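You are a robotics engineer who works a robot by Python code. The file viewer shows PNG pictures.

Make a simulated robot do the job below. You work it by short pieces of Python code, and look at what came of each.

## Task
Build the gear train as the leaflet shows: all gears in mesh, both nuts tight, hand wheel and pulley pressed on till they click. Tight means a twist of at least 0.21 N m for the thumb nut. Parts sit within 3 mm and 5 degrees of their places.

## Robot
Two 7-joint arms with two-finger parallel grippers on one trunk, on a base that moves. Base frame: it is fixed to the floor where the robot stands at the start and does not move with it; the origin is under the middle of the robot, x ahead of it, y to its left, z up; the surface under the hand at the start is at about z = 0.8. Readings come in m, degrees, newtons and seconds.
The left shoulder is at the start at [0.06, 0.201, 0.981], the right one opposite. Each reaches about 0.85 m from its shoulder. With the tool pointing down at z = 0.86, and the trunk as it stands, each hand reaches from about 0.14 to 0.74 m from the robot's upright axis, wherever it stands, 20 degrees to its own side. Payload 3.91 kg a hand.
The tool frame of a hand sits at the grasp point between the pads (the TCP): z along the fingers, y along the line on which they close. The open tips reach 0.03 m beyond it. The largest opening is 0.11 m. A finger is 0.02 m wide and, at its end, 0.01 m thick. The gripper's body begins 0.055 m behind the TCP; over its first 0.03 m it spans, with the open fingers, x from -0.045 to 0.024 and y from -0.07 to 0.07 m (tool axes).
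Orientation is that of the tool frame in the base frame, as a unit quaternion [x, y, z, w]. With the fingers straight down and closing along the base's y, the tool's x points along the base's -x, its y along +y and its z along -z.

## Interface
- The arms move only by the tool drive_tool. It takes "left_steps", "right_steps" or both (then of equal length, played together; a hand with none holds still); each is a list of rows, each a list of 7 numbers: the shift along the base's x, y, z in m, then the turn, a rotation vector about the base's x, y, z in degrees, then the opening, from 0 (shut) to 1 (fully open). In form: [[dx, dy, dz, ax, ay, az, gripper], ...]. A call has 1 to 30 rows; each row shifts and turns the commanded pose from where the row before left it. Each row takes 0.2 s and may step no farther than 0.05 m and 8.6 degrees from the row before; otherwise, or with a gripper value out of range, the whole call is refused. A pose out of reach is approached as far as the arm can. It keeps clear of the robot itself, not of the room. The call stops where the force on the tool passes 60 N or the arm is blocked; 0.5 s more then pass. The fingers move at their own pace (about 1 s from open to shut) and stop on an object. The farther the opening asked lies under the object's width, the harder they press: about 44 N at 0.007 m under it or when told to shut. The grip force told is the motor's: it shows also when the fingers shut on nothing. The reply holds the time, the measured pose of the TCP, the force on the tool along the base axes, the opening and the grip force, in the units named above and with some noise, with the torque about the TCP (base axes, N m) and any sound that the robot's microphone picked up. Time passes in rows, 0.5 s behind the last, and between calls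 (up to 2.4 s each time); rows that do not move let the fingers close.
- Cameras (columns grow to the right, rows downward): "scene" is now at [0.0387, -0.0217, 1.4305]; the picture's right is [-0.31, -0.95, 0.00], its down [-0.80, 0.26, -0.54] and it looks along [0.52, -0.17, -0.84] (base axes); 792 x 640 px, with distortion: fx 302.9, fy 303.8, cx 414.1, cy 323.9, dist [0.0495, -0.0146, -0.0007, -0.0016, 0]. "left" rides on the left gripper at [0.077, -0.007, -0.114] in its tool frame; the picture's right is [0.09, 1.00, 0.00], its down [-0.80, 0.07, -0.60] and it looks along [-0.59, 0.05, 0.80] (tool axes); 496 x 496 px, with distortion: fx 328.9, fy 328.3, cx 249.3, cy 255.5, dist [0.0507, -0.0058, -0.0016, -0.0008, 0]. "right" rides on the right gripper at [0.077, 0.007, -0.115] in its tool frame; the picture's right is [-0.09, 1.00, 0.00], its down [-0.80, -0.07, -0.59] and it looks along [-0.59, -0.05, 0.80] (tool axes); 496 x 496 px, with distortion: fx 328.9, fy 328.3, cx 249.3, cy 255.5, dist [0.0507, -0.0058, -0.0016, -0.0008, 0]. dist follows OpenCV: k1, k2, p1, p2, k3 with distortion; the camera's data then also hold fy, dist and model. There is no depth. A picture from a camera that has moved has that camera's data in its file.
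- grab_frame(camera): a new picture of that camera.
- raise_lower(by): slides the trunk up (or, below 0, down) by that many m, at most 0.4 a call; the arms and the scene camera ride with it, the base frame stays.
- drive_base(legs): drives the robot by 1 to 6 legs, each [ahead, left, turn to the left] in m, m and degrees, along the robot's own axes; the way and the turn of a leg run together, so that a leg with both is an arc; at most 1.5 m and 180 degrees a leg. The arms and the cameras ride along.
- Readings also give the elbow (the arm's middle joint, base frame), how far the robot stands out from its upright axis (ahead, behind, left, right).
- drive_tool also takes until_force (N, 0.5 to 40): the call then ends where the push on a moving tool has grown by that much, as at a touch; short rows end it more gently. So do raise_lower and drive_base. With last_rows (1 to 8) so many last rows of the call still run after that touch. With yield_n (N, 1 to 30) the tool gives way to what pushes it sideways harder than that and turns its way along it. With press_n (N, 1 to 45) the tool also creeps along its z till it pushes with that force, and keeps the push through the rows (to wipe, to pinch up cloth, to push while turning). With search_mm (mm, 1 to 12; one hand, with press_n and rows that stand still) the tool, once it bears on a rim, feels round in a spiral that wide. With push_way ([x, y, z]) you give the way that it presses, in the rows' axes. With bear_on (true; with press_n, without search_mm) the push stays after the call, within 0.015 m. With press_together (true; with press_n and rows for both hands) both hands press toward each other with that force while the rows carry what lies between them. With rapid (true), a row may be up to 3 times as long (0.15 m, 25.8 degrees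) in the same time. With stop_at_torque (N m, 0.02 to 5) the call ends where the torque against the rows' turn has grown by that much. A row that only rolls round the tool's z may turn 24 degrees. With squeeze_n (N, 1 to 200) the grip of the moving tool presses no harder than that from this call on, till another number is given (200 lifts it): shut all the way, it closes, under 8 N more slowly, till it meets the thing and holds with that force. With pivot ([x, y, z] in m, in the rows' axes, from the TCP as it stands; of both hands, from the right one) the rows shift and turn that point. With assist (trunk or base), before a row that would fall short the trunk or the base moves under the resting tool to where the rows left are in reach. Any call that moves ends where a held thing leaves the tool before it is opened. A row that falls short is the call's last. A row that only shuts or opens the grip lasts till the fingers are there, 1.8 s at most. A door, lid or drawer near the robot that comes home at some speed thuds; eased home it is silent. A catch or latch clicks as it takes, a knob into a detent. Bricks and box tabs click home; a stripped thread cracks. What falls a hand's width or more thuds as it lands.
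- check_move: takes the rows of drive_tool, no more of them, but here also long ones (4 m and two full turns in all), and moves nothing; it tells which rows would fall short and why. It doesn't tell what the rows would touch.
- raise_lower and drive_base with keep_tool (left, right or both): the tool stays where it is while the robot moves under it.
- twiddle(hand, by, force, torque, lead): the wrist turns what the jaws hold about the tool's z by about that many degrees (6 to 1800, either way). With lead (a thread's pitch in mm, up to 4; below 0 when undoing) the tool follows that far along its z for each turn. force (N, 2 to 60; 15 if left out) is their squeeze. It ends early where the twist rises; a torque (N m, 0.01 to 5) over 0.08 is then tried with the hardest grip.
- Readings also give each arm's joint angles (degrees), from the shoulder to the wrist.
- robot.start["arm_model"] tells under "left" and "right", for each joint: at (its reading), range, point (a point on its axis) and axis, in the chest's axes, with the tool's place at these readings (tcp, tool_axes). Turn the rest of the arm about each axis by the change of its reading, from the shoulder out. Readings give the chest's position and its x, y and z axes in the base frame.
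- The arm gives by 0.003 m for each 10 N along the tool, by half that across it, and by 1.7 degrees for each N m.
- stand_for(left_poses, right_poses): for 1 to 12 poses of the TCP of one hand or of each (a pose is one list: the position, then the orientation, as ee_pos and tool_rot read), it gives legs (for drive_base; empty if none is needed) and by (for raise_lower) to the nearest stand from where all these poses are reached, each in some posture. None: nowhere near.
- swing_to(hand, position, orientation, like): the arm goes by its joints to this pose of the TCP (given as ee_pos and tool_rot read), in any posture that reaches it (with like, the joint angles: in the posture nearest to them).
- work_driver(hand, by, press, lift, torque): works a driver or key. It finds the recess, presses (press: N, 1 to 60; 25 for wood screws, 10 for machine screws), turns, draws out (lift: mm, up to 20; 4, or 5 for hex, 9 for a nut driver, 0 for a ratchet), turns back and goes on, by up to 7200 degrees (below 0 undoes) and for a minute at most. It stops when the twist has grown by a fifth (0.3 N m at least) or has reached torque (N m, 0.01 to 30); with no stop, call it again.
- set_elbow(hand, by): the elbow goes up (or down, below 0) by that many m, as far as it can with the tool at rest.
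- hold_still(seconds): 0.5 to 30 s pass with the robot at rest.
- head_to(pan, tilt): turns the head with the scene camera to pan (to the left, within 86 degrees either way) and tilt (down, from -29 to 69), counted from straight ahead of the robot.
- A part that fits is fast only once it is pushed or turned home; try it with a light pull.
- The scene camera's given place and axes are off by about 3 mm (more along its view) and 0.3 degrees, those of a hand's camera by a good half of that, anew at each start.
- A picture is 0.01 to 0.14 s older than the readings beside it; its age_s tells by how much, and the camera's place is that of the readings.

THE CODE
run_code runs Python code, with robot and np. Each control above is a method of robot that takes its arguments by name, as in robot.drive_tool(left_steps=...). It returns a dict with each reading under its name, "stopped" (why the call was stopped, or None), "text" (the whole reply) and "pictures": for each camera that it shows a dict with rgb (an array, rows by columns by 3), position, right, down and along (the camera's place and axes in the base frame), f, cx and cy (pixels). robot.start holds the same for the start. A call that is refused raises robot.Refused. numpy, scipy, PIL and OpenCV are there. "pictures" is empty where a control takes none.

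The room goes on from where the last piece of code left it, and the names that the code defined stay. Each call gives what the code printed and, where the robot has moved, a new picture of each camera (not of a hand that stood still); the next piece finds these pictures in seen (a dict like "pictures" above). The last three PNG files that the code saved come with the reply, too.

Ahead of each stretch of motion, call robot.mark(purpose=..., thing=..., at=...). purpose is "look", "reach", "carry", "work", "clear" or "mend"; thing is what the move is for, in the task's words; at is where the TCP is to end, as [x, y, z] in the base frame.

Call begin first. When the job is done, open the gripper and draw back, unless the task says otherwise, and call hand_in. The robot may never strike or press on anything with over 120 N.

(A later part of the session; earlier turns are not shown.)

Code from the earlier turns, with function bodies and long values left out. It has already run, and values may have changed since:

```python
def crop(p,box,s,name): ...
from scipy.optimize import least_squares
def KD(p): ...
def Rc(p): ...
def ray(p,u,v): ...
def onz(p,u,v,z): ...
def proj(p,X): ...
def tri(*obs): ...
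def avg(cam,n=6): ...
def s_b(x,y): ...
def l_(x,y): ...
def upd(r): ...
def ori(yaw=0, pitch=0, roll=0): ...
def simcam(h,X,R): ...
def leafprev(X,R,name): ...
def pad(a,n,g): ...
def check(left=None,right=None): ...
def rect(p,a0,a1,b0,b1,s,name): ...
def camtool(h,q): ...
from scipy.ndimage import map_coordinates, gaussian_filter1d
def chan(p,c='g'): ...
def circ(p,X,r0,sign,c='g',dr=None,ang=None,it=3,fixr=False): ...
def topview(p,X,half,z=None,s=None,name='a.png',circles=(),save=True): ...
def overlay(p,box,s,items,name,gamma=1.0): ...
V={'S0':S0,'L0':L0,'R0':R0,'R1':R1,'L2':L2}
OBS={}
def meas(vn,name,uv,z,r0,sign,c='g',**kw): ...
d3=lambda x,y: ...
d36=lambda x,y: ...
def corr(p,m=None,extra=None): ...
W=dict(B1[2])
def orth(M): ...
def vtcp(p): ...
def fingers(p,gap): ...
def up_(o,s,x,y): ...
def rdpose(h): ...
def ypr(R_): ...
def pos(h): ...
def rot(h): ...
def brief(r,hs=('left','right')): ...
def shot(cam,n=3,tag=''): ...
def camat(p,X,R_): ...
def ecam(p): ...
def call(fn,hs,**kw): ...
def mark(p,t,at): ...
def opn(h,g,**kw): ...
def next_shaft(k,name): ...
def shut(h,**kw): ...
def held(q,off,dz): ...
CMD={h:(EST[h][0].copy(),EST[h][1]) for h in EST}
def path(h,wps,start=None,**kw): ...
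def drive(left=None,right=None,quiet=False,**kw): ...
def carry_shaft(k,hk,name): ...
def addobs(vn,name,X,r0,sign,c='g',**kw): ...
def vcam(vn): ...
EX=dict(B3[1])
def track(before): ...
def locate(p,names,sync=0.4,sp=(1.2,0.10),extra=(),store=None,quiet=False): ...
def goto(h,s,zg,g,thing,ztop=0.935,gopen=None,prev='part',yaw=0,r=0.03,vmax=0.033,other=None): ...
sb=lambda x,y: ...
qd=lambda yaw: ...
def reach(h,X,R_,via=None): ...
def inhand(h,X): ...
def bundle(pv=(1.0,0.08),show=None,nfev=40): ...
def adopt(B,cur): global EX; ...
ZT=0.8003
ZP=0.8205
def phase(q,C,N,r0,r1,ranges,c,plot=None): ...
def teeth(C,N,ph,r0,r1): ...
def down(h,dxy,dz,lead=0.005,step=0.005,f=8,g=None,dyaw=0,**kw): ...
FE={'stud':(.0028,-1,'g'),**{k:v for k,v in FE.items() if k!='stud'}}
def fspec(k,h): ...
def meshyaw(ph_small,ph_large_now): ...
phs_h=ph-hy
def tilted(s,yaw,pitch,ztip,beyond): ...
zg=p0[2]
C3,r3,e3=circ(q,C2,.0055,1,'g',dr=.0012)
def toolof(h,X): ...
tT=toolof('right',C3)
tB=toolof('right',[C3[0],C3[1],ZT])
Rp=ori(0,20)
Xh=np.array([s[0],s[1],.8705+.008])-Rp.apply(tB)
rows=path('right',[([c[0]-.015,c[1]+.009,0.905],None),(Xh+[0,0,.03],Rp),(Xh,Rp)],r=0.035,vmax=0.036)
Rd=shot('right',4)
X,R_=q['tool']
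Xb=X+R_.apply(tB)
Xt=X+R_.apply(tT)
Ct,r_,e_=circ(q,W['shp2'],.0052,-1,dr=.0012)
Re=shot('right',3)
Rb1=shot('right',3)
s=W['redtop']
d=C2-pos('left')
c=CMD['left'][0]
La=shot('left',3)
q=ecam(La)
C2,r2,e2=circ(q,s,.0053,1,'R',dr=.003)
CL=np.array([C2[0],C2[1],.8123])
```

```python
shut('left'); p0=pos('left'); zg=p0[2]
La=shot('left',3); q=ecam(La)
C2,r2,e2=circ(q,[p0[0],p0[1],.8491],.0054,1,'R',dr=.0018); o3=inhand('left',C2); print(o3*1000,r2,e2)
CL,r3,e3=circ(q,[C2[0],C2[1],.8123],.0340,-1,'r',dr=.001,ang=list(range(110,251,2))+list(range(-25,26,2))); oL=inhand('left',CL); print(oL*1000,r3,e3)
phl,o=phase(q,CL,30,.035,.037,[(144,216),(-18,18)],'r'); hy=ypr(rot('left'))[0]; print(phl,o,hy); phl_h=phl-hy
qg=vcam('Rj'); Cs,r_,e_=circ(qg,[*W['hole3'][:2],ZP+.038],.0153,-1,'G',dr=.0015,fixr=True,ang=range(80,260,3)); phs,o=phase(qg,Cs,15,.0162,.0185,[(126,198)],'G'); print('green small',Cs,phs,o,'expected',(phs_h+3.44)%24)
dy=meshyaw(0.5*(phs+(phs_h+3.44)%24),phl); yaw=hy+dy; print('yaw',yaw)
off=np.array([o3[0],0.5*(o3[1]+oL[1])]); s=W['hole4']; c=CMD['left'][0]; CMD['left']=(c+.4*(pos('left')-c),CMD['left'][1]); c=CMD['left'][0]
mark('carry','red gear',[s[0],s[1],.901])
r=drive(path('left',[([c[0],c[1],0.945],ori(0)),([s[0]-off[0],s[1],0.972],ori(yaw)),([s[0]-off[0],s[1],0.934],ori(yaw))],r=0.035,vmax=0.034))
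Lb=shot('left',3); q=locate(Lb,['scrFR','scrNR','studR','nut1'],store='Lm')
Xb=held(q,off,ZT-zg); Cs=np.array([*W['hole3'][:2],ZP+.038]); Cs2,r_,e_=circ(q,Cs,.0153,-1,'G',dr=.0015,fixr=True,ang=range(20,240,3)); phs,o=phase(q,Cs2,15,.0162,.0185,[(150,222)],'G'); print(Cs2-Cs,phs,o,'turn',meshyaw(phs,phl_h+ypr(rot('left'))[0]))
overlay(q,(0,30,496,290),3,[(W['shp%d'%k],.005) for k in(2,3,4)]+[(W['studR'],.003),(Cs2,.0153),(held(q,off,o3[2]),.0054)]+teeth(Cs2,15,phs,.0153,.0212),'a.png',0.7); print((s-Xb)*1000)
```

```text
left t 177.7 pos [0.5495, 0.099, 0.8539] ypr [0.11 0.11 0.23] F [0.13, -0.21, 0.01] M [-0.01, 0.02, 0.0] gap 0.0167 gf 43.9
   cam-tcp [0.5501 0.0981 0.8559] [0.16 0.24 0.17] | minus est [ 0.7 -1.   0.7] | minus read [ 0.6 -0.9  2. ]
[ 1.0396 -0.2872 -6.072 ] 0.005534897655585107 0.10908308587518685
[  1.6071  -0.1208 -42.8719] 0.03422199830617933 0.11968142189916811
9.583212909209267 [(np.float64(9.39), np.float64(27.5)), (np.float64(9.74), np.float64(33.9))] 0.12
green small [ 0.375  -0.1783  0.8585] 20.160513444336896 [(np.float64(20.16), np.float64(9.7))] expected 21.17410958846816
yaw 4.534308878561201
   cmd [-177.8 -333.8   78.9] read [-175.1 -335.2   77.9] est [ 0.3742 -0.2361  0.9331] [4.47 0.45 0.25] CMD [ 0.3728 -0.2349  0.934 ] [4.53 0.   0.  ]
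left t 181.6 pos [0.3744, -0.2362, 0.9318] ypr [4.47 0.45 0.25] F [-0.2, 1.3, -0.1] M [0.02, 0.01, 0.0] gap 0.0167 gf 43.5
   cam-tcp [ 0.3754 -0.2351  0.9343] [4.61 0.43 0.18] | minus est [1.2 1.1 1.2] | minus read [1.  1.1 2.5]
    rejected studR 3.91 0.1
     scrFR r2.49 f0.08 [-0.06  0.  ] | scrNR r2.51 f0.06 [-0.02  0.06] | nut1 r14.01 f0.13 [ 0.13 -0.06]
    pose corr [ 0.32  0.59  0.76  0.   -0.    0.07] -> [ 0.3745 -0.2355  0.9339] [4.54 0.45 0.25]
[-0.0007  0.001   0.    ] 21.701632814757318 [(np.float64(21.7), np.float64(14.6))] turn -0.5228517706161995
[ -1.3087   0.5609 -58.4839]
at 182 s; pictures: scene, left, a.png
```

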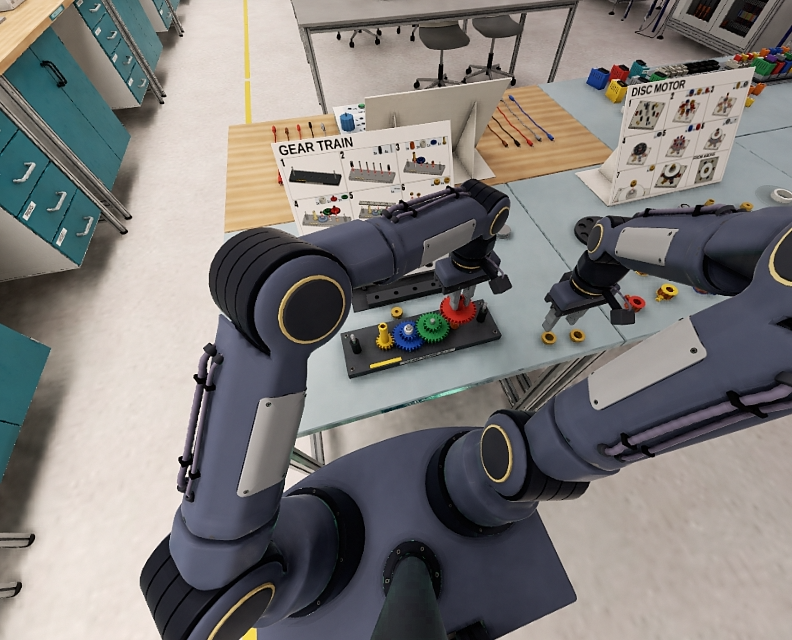

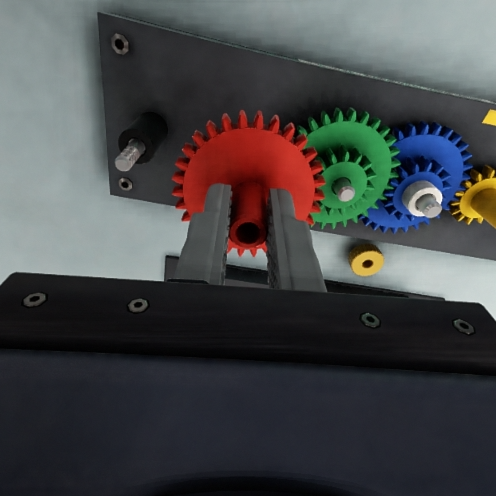

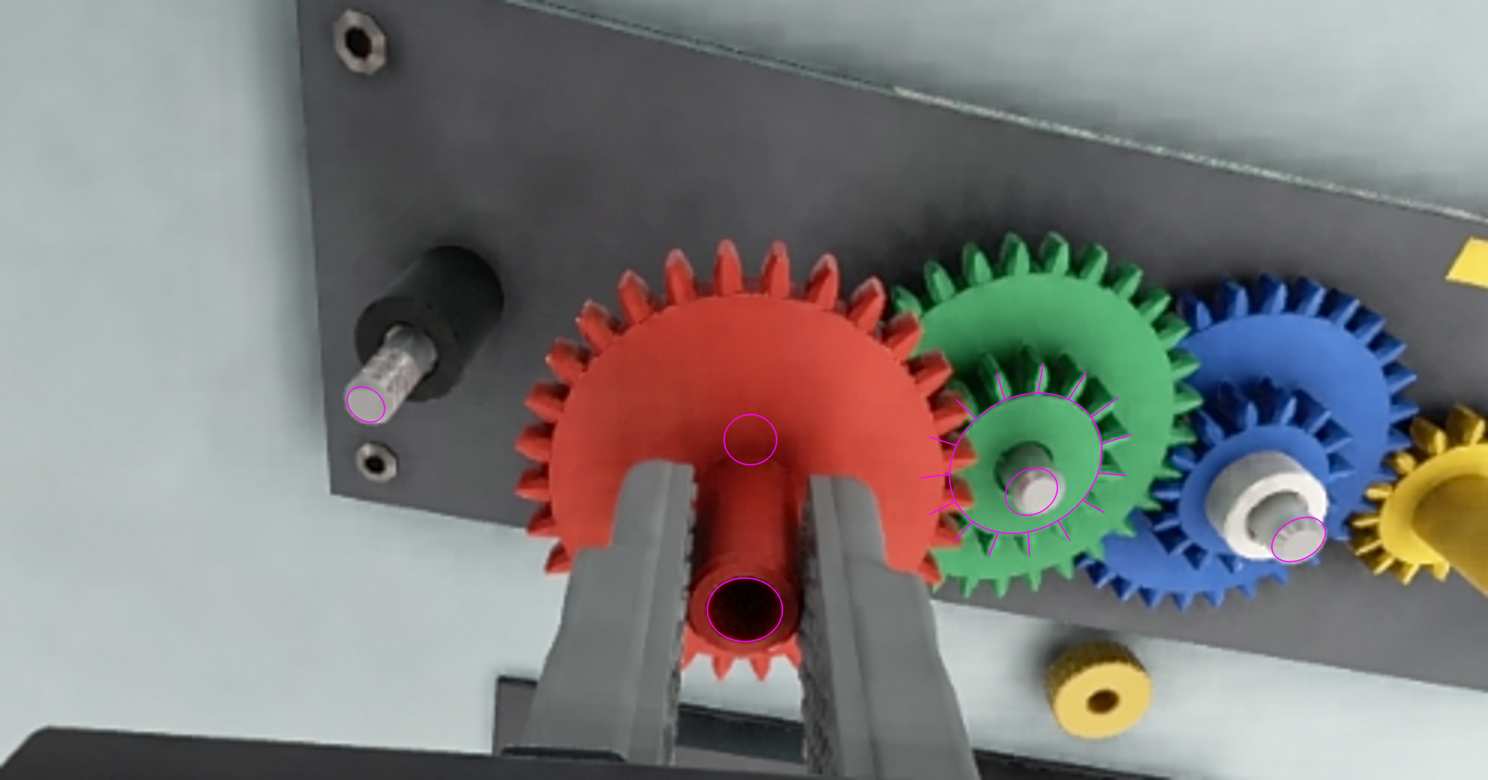

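```python
r=down('left',[-.0014,.0005],0.040,step=0.004,dyaw=-0.3); print('expected z',zg+ZP+.026-ZT)
Lc=shot('left',3); crop(Lc,(90,80,496,290),3.6,'a.png')
```

```text
cmd [ -1.4   0.5 -40. ] read [ -1.3   1.2 -34.3] est [ 0.3731 -0.2345  0.8993] [4.51 0.22 0.13] CMD [ 0.3721 -0.2347  0.8993] [4.23 0.09 0.05]
STOPPED: stopped in row 11 (left hand): the force on the tool changed by as much as was asked; the commanded pose now lies on the row's line, as far along as the tool got
left t 184.5 pos [0.3731, -0.235, 0.8975] ypr [4.47 0.22 0.12] F [0.3, 0.7, 0.0] M [-0.01, -0.02, 0.05] gap 0.0167 gf 44.5
  | stopped in row 11 (left hand): the force on the tool changed by as much as was asked; the commanded pose now lies on the row's line, as far along as the tool got
expected z 0.9013752850082819
   cam-tcp [ 0.3738 -0.234   0.8991] [4.6  0.29 0.15] | minus est [ 0.7  0.6 -0.2] | minus read [0.7 1.  1.6]
at 184 s; pictures: scene, left, a.png
```

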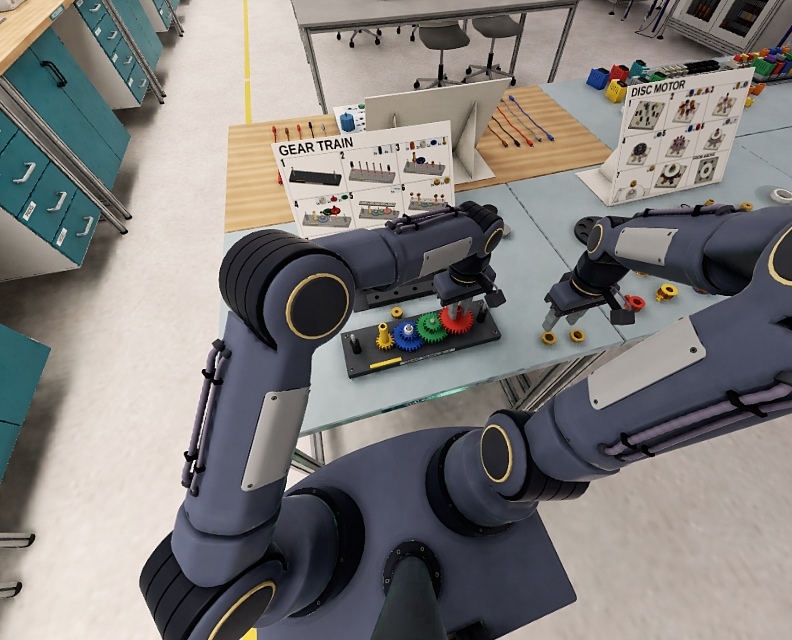

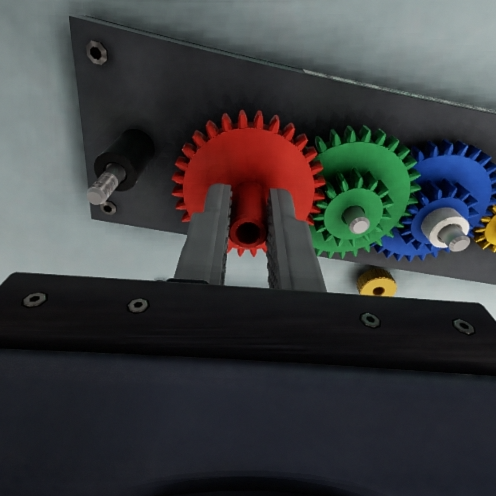

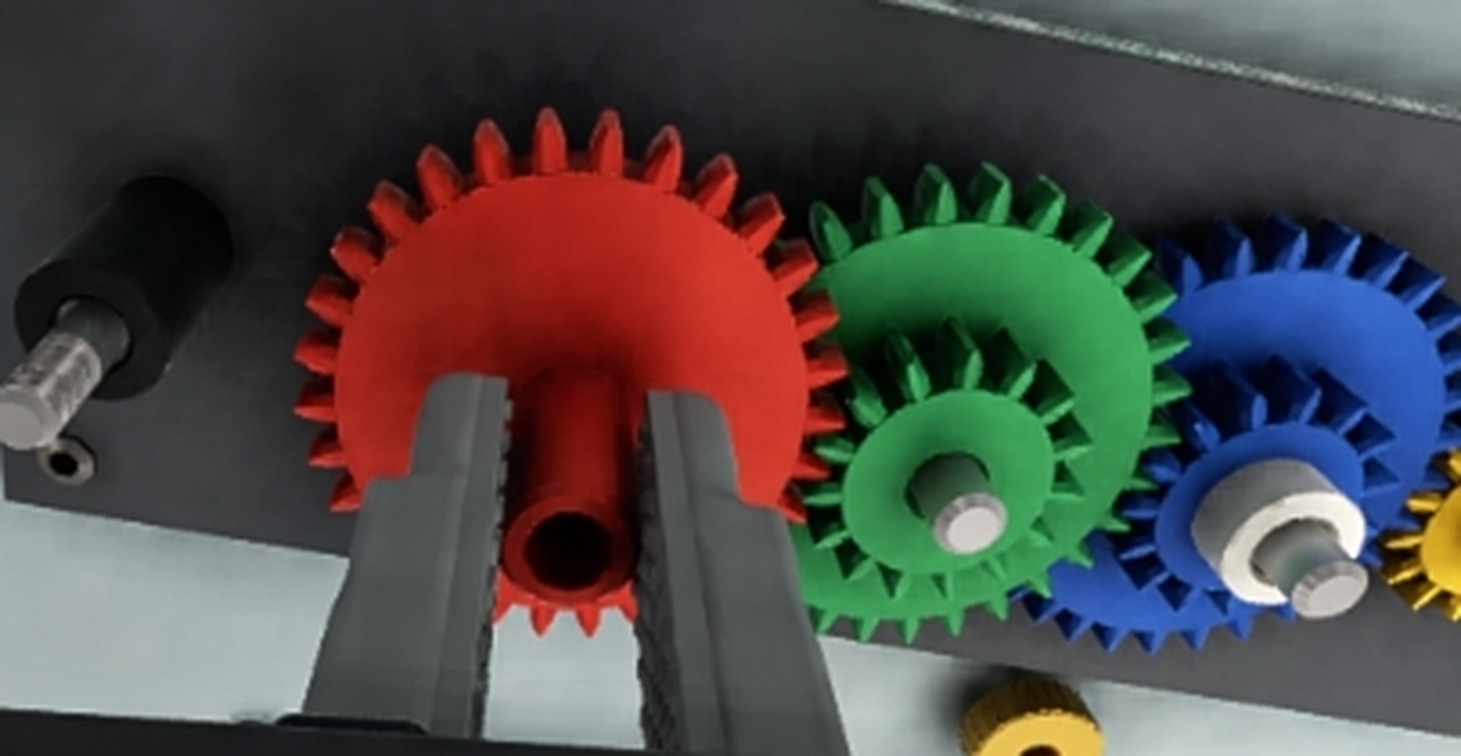

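```python
q=locate(Lc,['scrFR','scrNR','nut1'],sync=0,store='Ln')
for vn in('Lm','Ln'):
    qq=vcam(vn)
    for k in(2,3): print(vn,k,np.round((circ(qq,W['shp%d'%k],.005,-1,dr=.0018)[0]-W['shp%d'%k])*1000,2))
    print(vn,'red root',circ(qq,held(qq,off,.8123-zg),.034,-1,'r',dr=.001,ang=range(110,251,2)))
bc=(W['brH2']+W['brH3'])/2; ub=W['brH0']-W['brH5']; ub[2]=0; ub/=np.linalg.norm(ub); nb=np.array([ub[1],-ub[0],0]); print(bc,ub,nb)
def brect(C,z,w=.018,l=.165,u=ub):
    n=np.array([u[1],-u[0],0]); C=np.array([C[0],C[1],z]); t=np.linspace(-1,1,12)
    return np.array([C+u*l*a+n*w for a in t]+[C-u*l*a-n*w for a in t]+[C-u*l+n*w])
a=overlay(vcam('Lr'),(0,110,160,230),8,[brect(bc,.823),brect(bc,.815)],'a.png',0.7)
a=overlay(vcam('L2'),(0,200,200,290),7,[brect(bc,.823),brect(bc,.815)],'b.png',0.7)
```

```text
scrFR r2.48 f0.08 [0.01 0.01] | scrNR r2.54 f0.08 [-0.01 -0.01]
    pose corr [-0.32 -0.03  0.06 -0.    0.   -0.  ] -> [ 0.3728 -0.2346  0.8994] [4.51 0.23 0.12]
Lm 2 [0.36 0.18 0.  ]
Lm 3 [-0.34  1.43  0.  ]
Lm red root (array([ 0.3761, -0.2354,  0.891 ]), np.float64(0.034484689146304696), 0.10986440743303846)
Ln 2 [ 0.02 -0.27  0.  ]
Ln 3 [-0.7  1.2  0. ]
Ln red root (array([ 0.3745, -0.2345,  0.8565]), np.float64(0.034433050994656295), 0.10471171609992473)
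[ 0.5812 -0.1569  0.823 ] [0.031  0.9995 0.    ] [ 0.9995 -0.031   0.    ]
at 184 s; pictures: a.png, b.png
```

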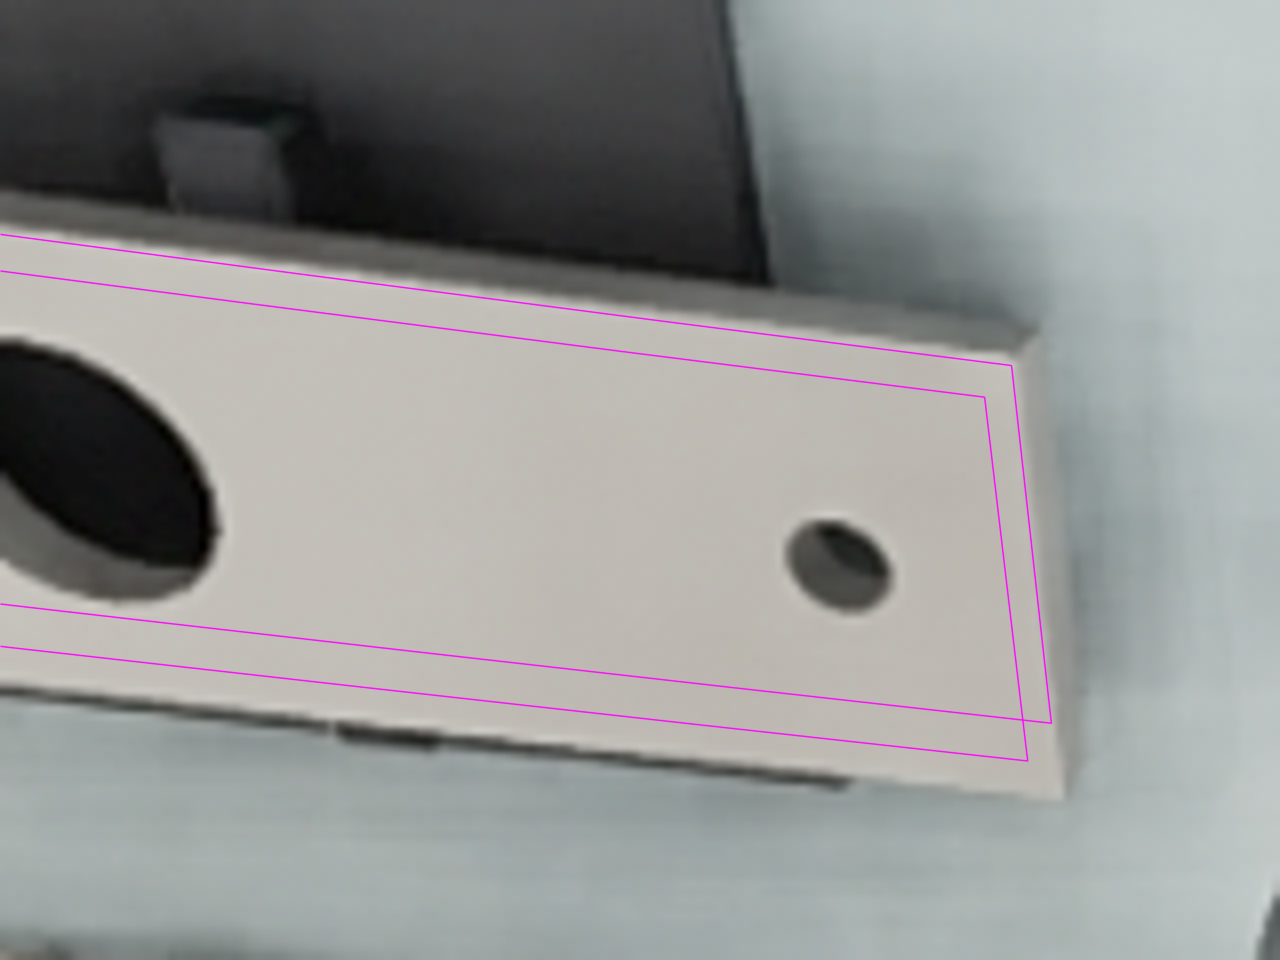

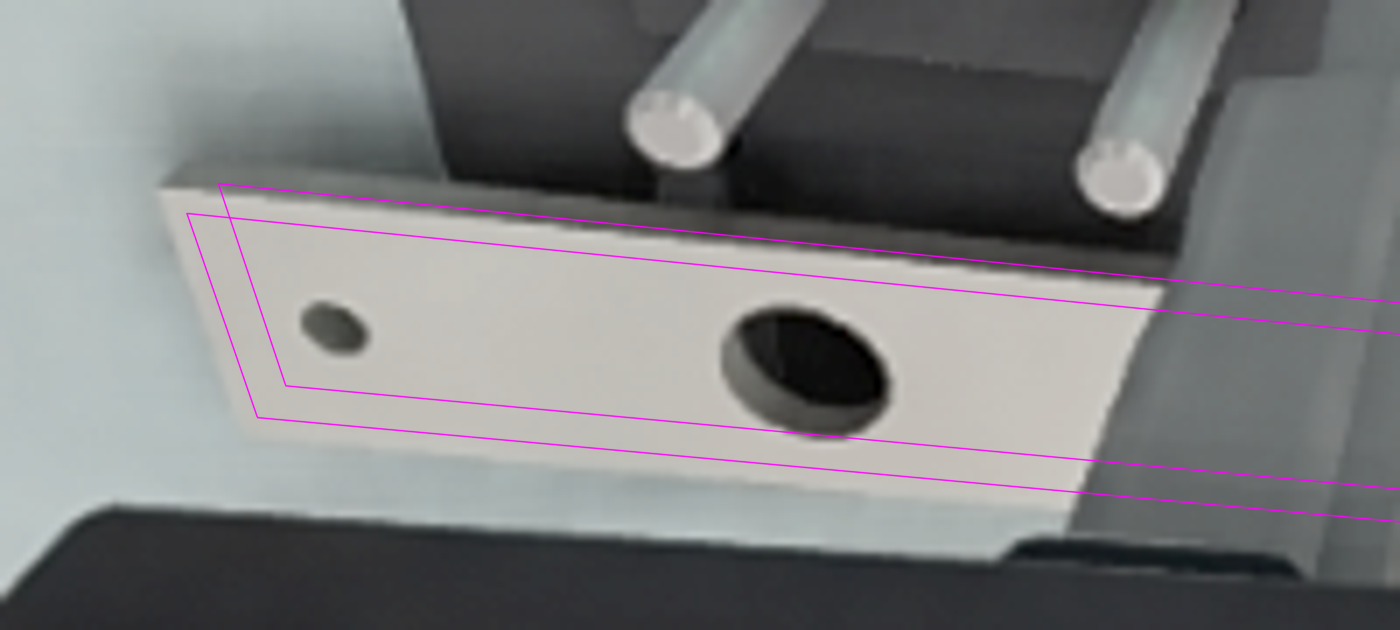

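```python
c=CMD['left'][0]; YB=-91.78
mark('clear','red gear',[c[0],c[1],.945]); opn('left',0.26,quiet=True)
mark('reach','bridge',[bc[0],bc[1],.842])
rows=path('left',[([c[0],c[1],0.948],None,0.26),([bc[0]-.01,bc[1],0.93],ori(YB+8),0.56),([bc[0],bc[1],0.872],ori(YB),0.56)],r=0.03,vmax=0.03)
check(rows); r=drive(rows)
La=shot('left',3); q=locate(La,['brH1','brH2','brH3'],store='Lo')
overlay(q,(100,0,400,300),3.5,[brect(bc,.823,.022,.09),(W['brH1'],.012),(W['brH2'],.0056),(W['brH3'],.0056)],'a.png',0.8);
```

```text
18 rows: every row is in reach
   cmd [209.1  77.8 -27.3] read [206.9  76.2 -26.3] est [ 0.5796 -0.1571  0.8733] [-91.53   0.16  -0.  ] CMD [ 0.5812 -0.1569  0.872 ] [-91.78   0.     0.  ]
left t 189.2 pos [0.5798, -0.1572, 0.8719] ypr [-91.54   0.16  -0.  ] F [-0.4, 0.0, 0.2] M [-0.01, -0.01, -0.01] gap 0.0617 gf 0.0
   cam-tcp [ 0.5796 -0.1574  0.8735] [-91.62   0.16  -0.04] | minus est [ 0.1 -0.4  0.1] | minus read [-0.2 -0.2  1.6]
     brH2 r5.70 f0.05 [-0.02  0.04] | brH3 r5.69 f0.06 [ 0.04 -0.02]
    pose corr [ 0.39 -0.79  0.01 -0.   -0.    0.01] -> [ 0.58   -0.1578  0.8733] [-91.53   0.16   0.  ]
at 189 s; pictures: scene, left, a.png
```

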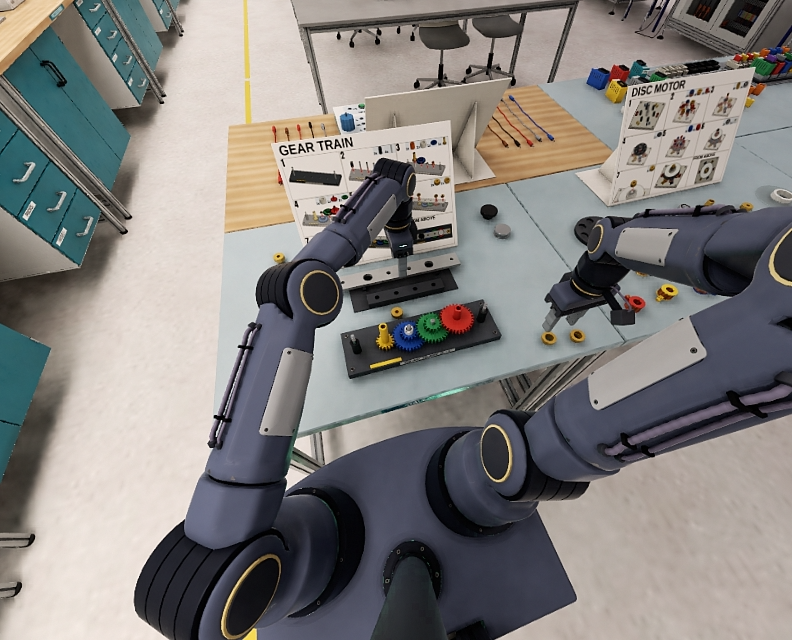

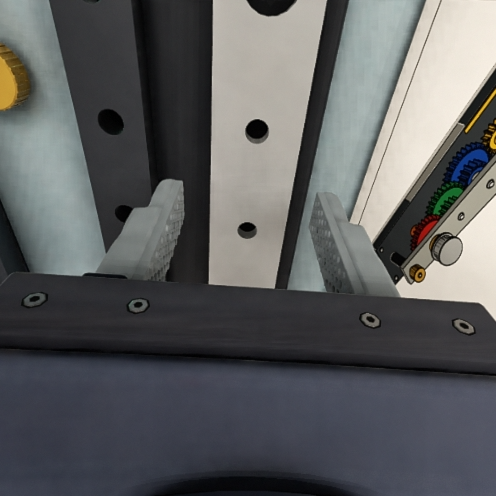

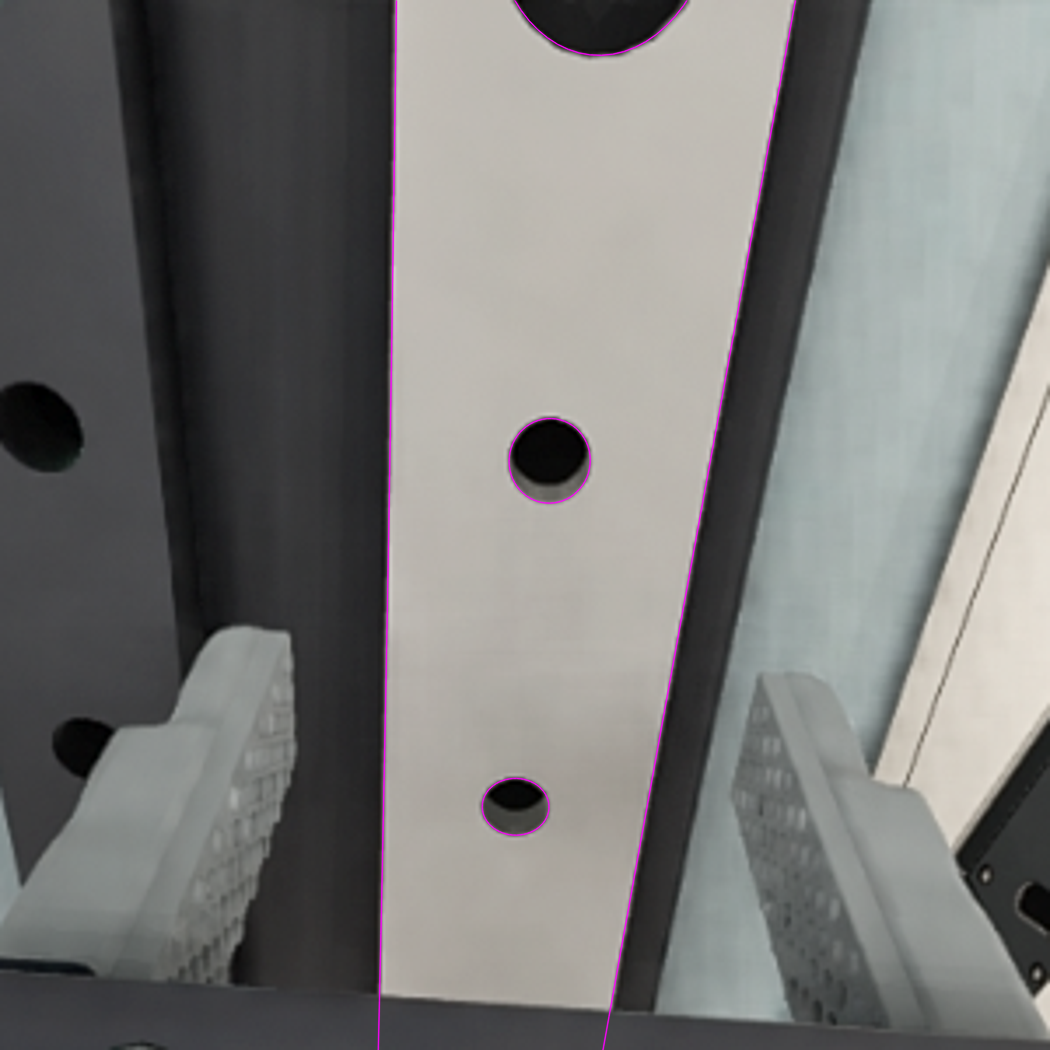

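```python
d=np.array([bc[0],bc[1],.8405])-pos('left'); c=CMD['left'][0]
r=drive(path('left',[(c+[d[0],d[1],-.012],ori(YB)),(c+d,ori(YB))],r=.005,vmax=0.012))
shut('left'); p0=pos('left'); zg=p0[2]
La=shot('left',3); q=ecam(La); V['Lp']=La
H2,r2,e2=circ(q,W['brH2'],.0057,1,dr=.002); H3,r3,e3=circ(q,W['brH3'],.0057,1,dr=.002); print(H2-W['brH2'],H3-W['brH3'],r2,r3,np.linalg.norm(H2-H3))
pc=(W['studL']+W['studR'])/2; print('plate centre',pc,(W['hole2']+W['hole3'])/2)
tC=toolof('left',(H2+H3)/2); print(tC)
Xh=np.array([pc[0],pc[1],.911])-ori(YB).apply(tC); c=CMD['left'][0]
mark('carry','bridge',Xh-[0,0,.043])
rows=path('left',[([c[0],c[1],0.945],ori(YB)),([Xh[0],Xh[1],0.95],ori(YB)),(Xh,ori(YB))],r=0.025,vmax=0.022)
check(rows); r=drive(rows)
Lb=shot('left',4); Sb=shot('scene',5); crop(Sb,(320,260,520,390),7,'a.png')
```

```text
cmd [  1.2   1.  -32.8] read [  2.5   0.9 -33.2] est [ 0.5823 -0.1567  0.8401] [-91.45   0.16  -0.  ] CMD [ 0.5819 -0.1563  0.8397] [-91.78   0.     0.  ]
left t 190.6 pos [0.5823, -0.1563, 0.8387] ypr [-91.46   0.16  -0.  ] F [-0.2, -1.2, -0.2] M [0.0, 0.01, -0.03] gap 0.0617 gf 0.0
left t 191.9 pos [0.5818, -0.1561, 0.8389] ypr [-91.94   0.32  -0.01] F [0.32, 0.57, 1.38] M [0.03, -0.12, 0.03] gap 0.0434 gf 44.6
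   cam-tcp [ 0.5821 -0.1562  0.8405] [-91.91   0.22  -0.02] | minus est [0.3 0.2 0.2] | minus read [ 0.3 -0.1  1.6]
[ 0.0004 -0.0007  0.    ] [ 0.0003 -0.0006  0.    ] 0.005688517948230308 0.005656998024838548 0.056112210838942786
plate centre [ 0.3763 -0.1504  0.8864] [ 0.3765 -0.1505  0.8205]
[-0.0012 -0.0002  0.0173]
18 rows: every row is in reach
   cmd [-205.4    7.    88.6] read [-205.7    6.    89.5] est [ 0.3759 -0.1501  0.9297] [-92.11   0.08  -0.24] CMD [ 0.3766 -0.1493  0.9283] [-91.78   0.     0.  ]
left t 196.0 pos [0.3761, -0.1501, 0.9284] ypr [-92.11   0.08  -0.24] F [-0.7, -0.3, -3.0] M [-0.01, 0.0, -0.01] gap 0.0434 gf 43.7
   cam-tcp [ 0.3757 -0.1494  0.9294] [-91.9   -0.02  -0.19] | minus est [-0.3  0.7 -0.3] | minus read [-0.4  0.7  1. ]
at 196 s; pictures: scene, left, a.png
```

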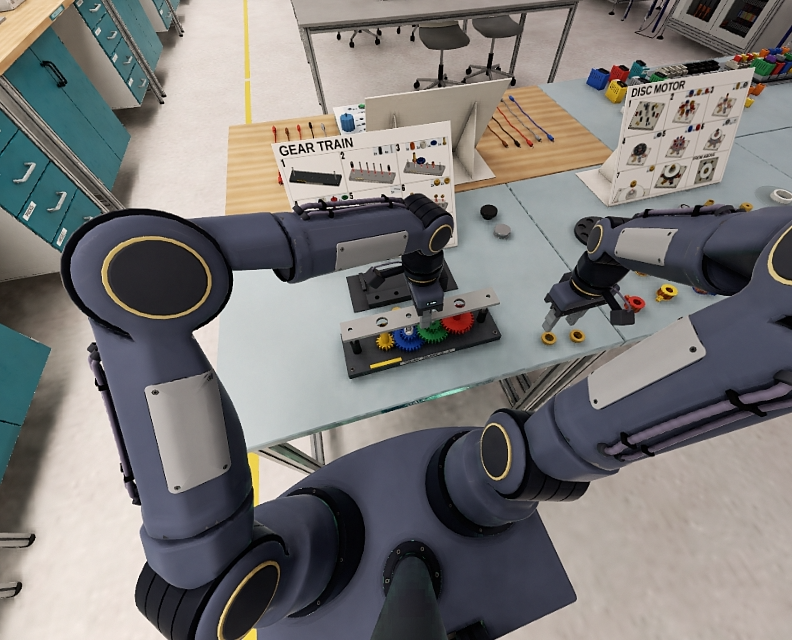

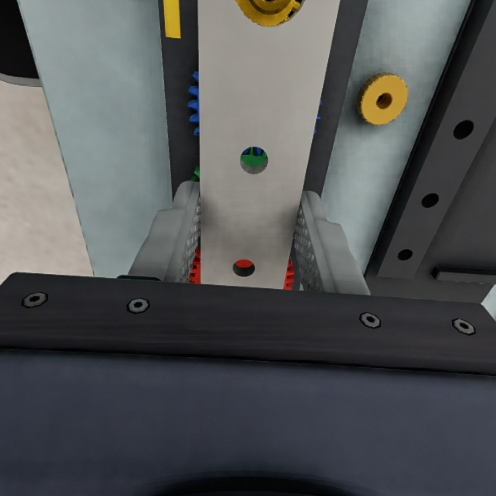

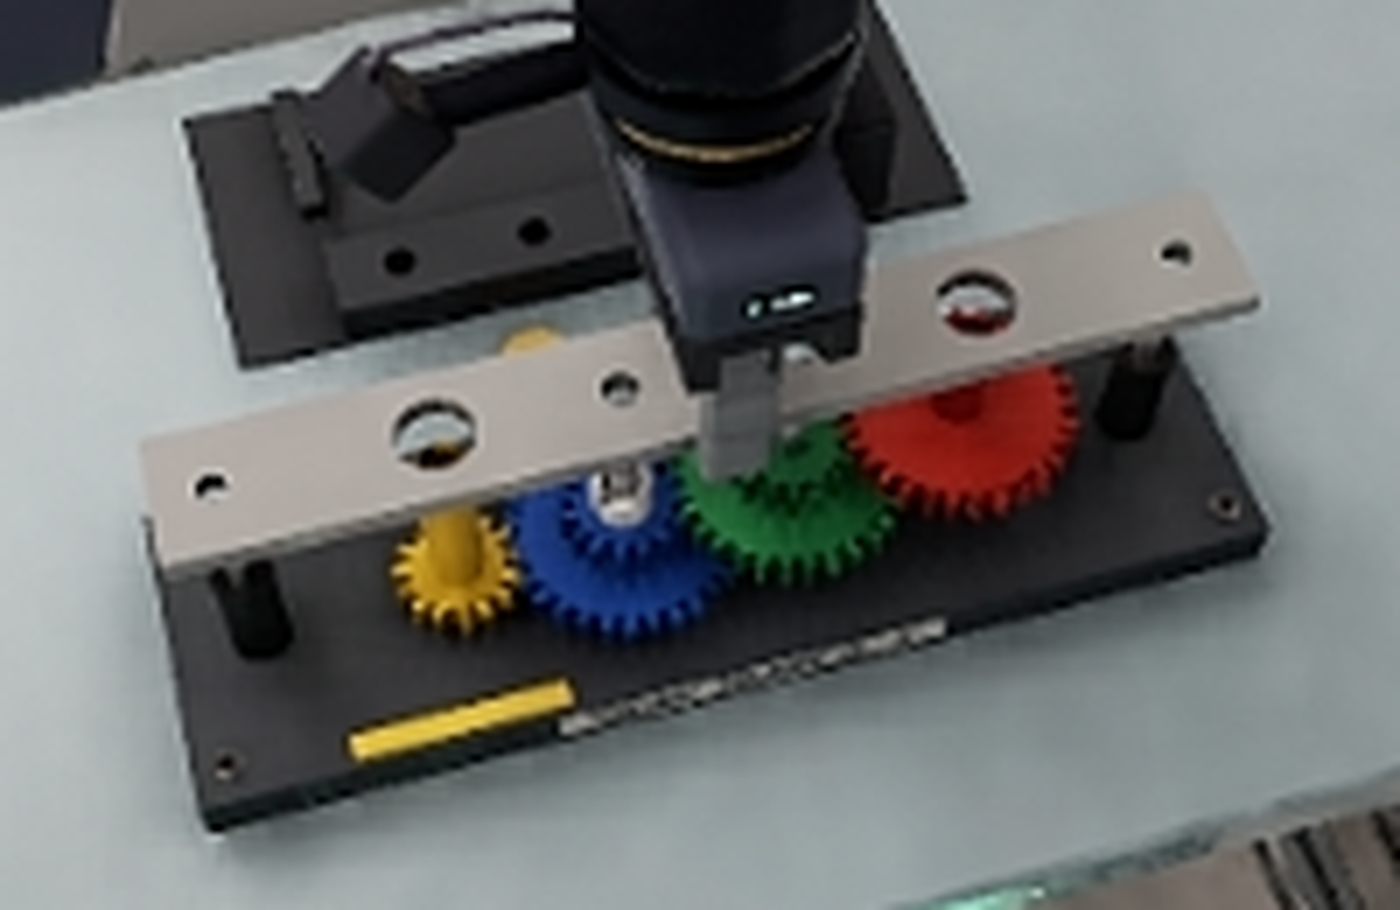

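```python
FE={'rk':(.0053,1,'g'),**FE}
for k,vns in {1:['L7','L9','Lo'],2:['L9','L11','Lo'],3:['L11']}.items():
    X=np.array([*W['sh%d'%k][:2],.8155]); ob=[]
    for vn in vns:
        qq=vcam(vn); u=proj(qq,X)
        if 10<u[0]<486 and 10<u[1]<200:
            C,r_,e_=circ(qq,X,.0053,1,dr=.002); print(k,vn,C,round(r_*1000,2),round(e_,2)); ob.append((qq,*proj(qq,C))); OBS[vn,'rk%d'%k]=proj(qq,C)
    if len(ob)>1: print('  tri',tri(*ob))
def edge(q,A,B,sign,c='g',w=.003,n=25):
    """fit a horizontal line near A-B; returns offsets (mm, along the normal) at A and at B"""
    A=np.array(A,float);B=np.array(B,float); u=(B-A)/np.linalg.norm(B-A); nn=np.array([u[1],-u[0],0]); I=chan(q,c); ts=np.linspace(0,1,n); rs=np.linspace(-w,w,61)
    Q=(A+np.outer(ts,B-A))[:,None,:]+nn*rs[None,:,None]; uv=proj(q,Q.reshape(-1,3)); v=map_coordinates(I,[uv[:,1],uv[:,0]],order=3,mode='nearest').reshape(n,-1)
    g=gaussian_filter1d(v,2,axis=1,order=1,mode='nearest')*sign; j=g[:,1:-1].argmax(1)+1; ii=np.arange(n); a,b,c_=g[ii,j-1],g[ii,j],g[ii,j+1]
    o=(rs[j]+np.clip((a-c_)/(2*(a-2*b+c_)-1e-9),-1,1)*(rs[1]-rs[0]))*1000
    s=least_squares(lambda x:x[0]*(1-ts)+x[1]*ts-o,[0,0],loss='soft_l1',f_scale=.1); return np.round(s.x,2),round(float(np.median(np.abs(s.fun))),2)
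up_l=W['studL']-W['studR']; up_l[2]=0; up_l/=np.linalg.norm(up_l); npl=np.array([up_l[1],-up_l[0],0]); print(up_l,np.degrees(np.arctan2(up_l[0],up_l[1])))
def PL(a,b,z): return np.array([pc[0],pc[1],z])+a*up_l+b*npl
for vn in('L5','L8','L12','L10'):
    print(vn,'far edge',edge(vcam(vn),PL(.13 if vn=='L5' else -.0,.055,ZP),PL(.16 if vn=='L5' else -.12,.055,ZP),1) if vn in('L5','L8') else '', )
print('L2 far',edge(vcam('L2'),PL(-.08,.055,ZP),PL(.16,.055,ZP),1))
print('R0 far',edge(vcam('R0'),PL(-.16,.055,ZP),PL(.16,.055,ZP),1),'L0',edge(vcam('L0'),PL(.04,.055,ZP),PL(.17,.055,ZP),1))
```

```text
1 L7 [ 0.516  -0.078   0.8155] 6.05 0.06
1 L9 [ 0.516  -0.0765  0.8155] 6.06 0.07
  tri (array([ 0.5137, -0.0796,  0.8205]), [2.215923711475713e-05, 2.2159237114990066e-05])
2 L9 [ 0.5145 -0.128   0.8155] 6.07 0.07
2 L11 [ 0.5145 -0.1259  0.8155] 6.11 0.06
2 Lo [ 0.51   -0.1313  0.8155] 6.07 0.06
  tri (array([ 0.512 , -0.1297,  0.821 ]), [0.00015105022507377124, 0.0002340210424845765, 0.00011347185349817021])
3 L11 [ 0.5129 -0.1776  0.8155] 6.1 0.05
[0.0311 0.9995 0.    ] 1.7829919464010564
L5 far edge (array([-0.26, -0.23]), 0.11)
L8 far edge (array([1.34, 1.37]), 0.25)
L12 far edge 
L10 far edge 
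L2 far (array([ 0.16, -0.05]), 0.07)
R0 far (array([ 0.13, -0.2 ]), 0.16) L0 (array([0.44, 0.03]), 0.23)
at 196 s; pictures: none, as the robot has not moved
```

```python
FE['rk']=(.0059,1,'g')
for k in(1,2,3,4): W['rk%d'%k]=np.array([*W['sh%d'%k][:2],.8207])
q=locate(Lb,['nut1','rk2','rk3','rk4'],store='Lq')
print('plate far edge',edge(q,PL(.06,.055,ZP),PL(-.02,.055,ZP),1),'near',edge(q,PL(.06,-.055,ZP),PL(-.02,-.055,ZP),-1))
X,R_=q['tool']; Cb=X+R_.apply(tC); zb=Cb[2]; print('bridge centre',Cb)
h2,r2,e2=circ(q,PL(.028,0,zb),.0057,1,dr=.002); h3,r3,e3=circ(q,PL(-.028,0,zb),.0057,1,dr=.002); h1,r1,e1=circ(q,PL(.0844,0,zb),.012,1,dr=.002,ang=range(215,326,3),fixr=True)
print('holes',[(np.round((a-b)[:2]*1000,2),round(r*1000,2),round(e,2)) for a,b,r,e in[(h1,PL(.0844,0,zb),r1,e1),(h2,PL(.028125,0,zb),r2,e2),(h3,PL(-.028125,0,zb),r3,e3)]])
print('bridge far edge (at +75, +25)',edge(q,PL(.075,.022,zb),PL(.025,.022,zb),1),'near',edge(q,PL(.075,-.022,zb),PL(.025,-.022,zb),-1))
qp=vcam('Lp'); f=lambda a,b:bc+a*ub+b*nb+(H2+H3)/2-bc
print('at the rack: far',edge(qp,f(.075,.022),f(.025,.022),1),'near',edge(qp,f(.075,-.022),f(.025,-.022),-1), 'hand yaw',ypr(qp['tool'][1]),ypr(R_))
# scene camera
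qs=corr(Sb,None,EX['S0'])
for k in('scrNL','scrNR'): print(k,(circ(qs,W[k],.002,1,dr=.0015)[0]-W[k])*1000)
print('near edge scene',edge(qs,PL(.15,-.022,zb),PL(.04,-.022,zb),-1,w=.004),edge(qs,PL(-.04,-.022,zb),PL(-.16,-.022,zb),-1,w=.004))
print('far edge scene',edge(qs,PL(.15,.022,zb),PL(.06,.022,zb),1,'r',w=.004),edge(qs,PL(-.06,.022,zb),PL(-.16,.022,zb),1,'r',w=.004))
overlay(qs,(320,260,520,390),7,[(PL(a,0,zb),r) for a,r in[(.15,.0045),(.0844,.012),(.028,.0057),(-.0844,.012),(-.15,.0045)]]+[brect(pc,zb,.022,.1675,up_l)]+[(W[k],.004) for k in('scrNL','scrNR')],'a.png',1)
overlay(q,(100,0,496,300),3.4,[(PL(a,0,zb),r) for a,r in[(.0844,.012),(.028125,.0057),(-.028125,.0057)]]+[brect(pc,zb,.022,.09,up_l),brect(pc,ZP,.055,.06,up_l),(PL(.0844,0,.894),.009)],'b.png',.8);
```

```text
nut1 r14.02 f0.10 [-0.09  0.02] | rk2 r5.87 f0.08 [-0.06 -0.05] | rk3 r5.92 f0.08 [ 0.09 -0.04] | rk4 r5.80 f0.13 [0.11 0.02]
    pose corr [ 0.21  1.26 -0.2  -0.   -0.    0.07] -> [ 0.3761 -0.1488  0.9296] [-92.04   0.07  -0.24]
plate far edge (array([-1.27,  1.67]), 0.91) near (array([0.88, 0.77]), 0.41)
bridge centre [ 0.3758 -0.15    0.9123]
holes [(array([-0.34,  0.07]), 12.0, 0.16), (array([-0.42,  0.42]), np.float64(5.7), 0.04), (array([-0.58,  0.43]), np.float64(5.67), 0.04)]
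bridge far edge (at +75, +25) (array([0.38, 0.44]), 0.03) near (array([0.3 , 0.43]), 0.02)
at the rack: far (array([-0.12, -0.08]), 0.02) near (array([-0.07, -0.03]), 0.02) hand yaw [-91.94   0.32  -0.  ] [-92.04   0.07  -0.24]
scrNL [0.622  0.7286 0.    ]
scrNR [-0.0276 -0.4384  0.    ]
near edge scene (array([0.25, 0.13]), 0.24) (array([-0.07, -0.21]), 0.32)
far edge scene (array([0.57, 0.17]), 0.53) (array([0.39, 0.17]), 0.46)
at 196 s; pictures: a.png, b.png
```

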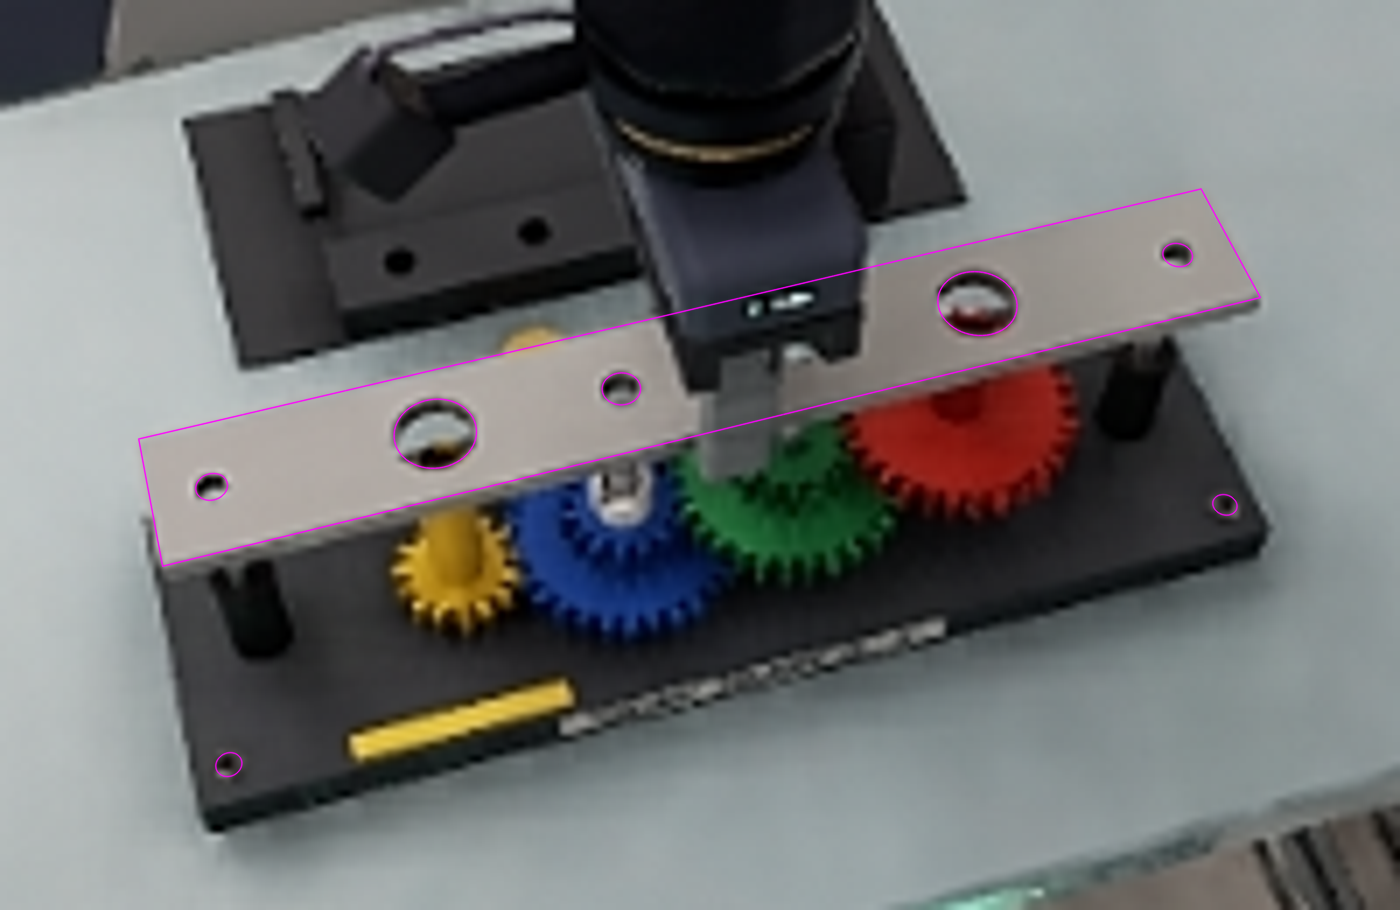

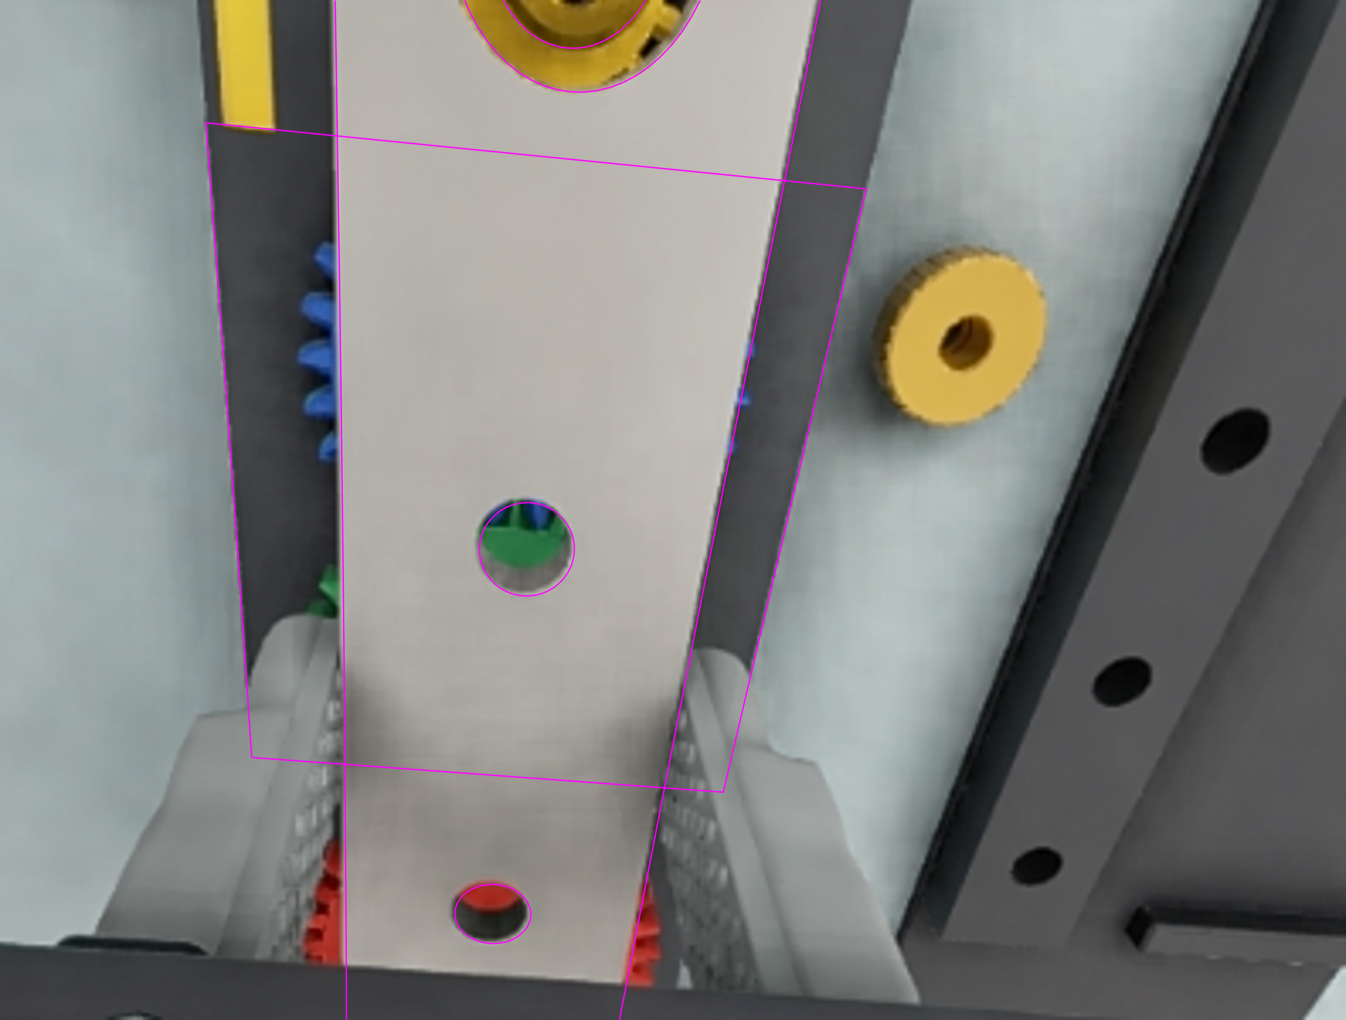

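```python
r=down('left',[.0003,-.0002],0.052,step=0.004,dyaw=0.1,f=8); print('expected z',.8595+.008+.0173)
Lb=shot('left',3); Sb=shot('scene',4); crop(Sb,(320,260,520,390),7,'a.png')
```

```text
cmd [  0.3  -0.2 -52. ] read [  1.4   0.6 -43.4] est [ 0.3774 -0.1488  0.8862] [-91.91   0.24  -0.25] CMD [ 0.3767 -0.1493  0.8862] [-91.73   0.01  -0.05]
STOPPED: stopped in row 14 (left hand): the force on the tool changed by as much as was asked; the commanded pose now lies on the row's line, as far along as the tool got
left t 199.3 pos [0.3775, -0.1495, 0.885] ypr [-91.95   0.24  -0.25] F [-0.1, 0.5, -1.3] M [-0.02, -0.04, 0.0] gap 0.0434 gf 44.1
  | stopped in row 14 (left hand): the force on the tool changed by as much as was asked; the commanded pose now lies on the row's line, as far along as the tool got
expected z 0.8848
   cam-tcp [ 0.3771 -0.1505  0.8867] [-91.83   0.19  -0.2 ] | minus est [-0.4 -1.7  0.5] | minus read [-0.4 -1.   1.7]
at 199 s; pictures: scene, left, a.png
```

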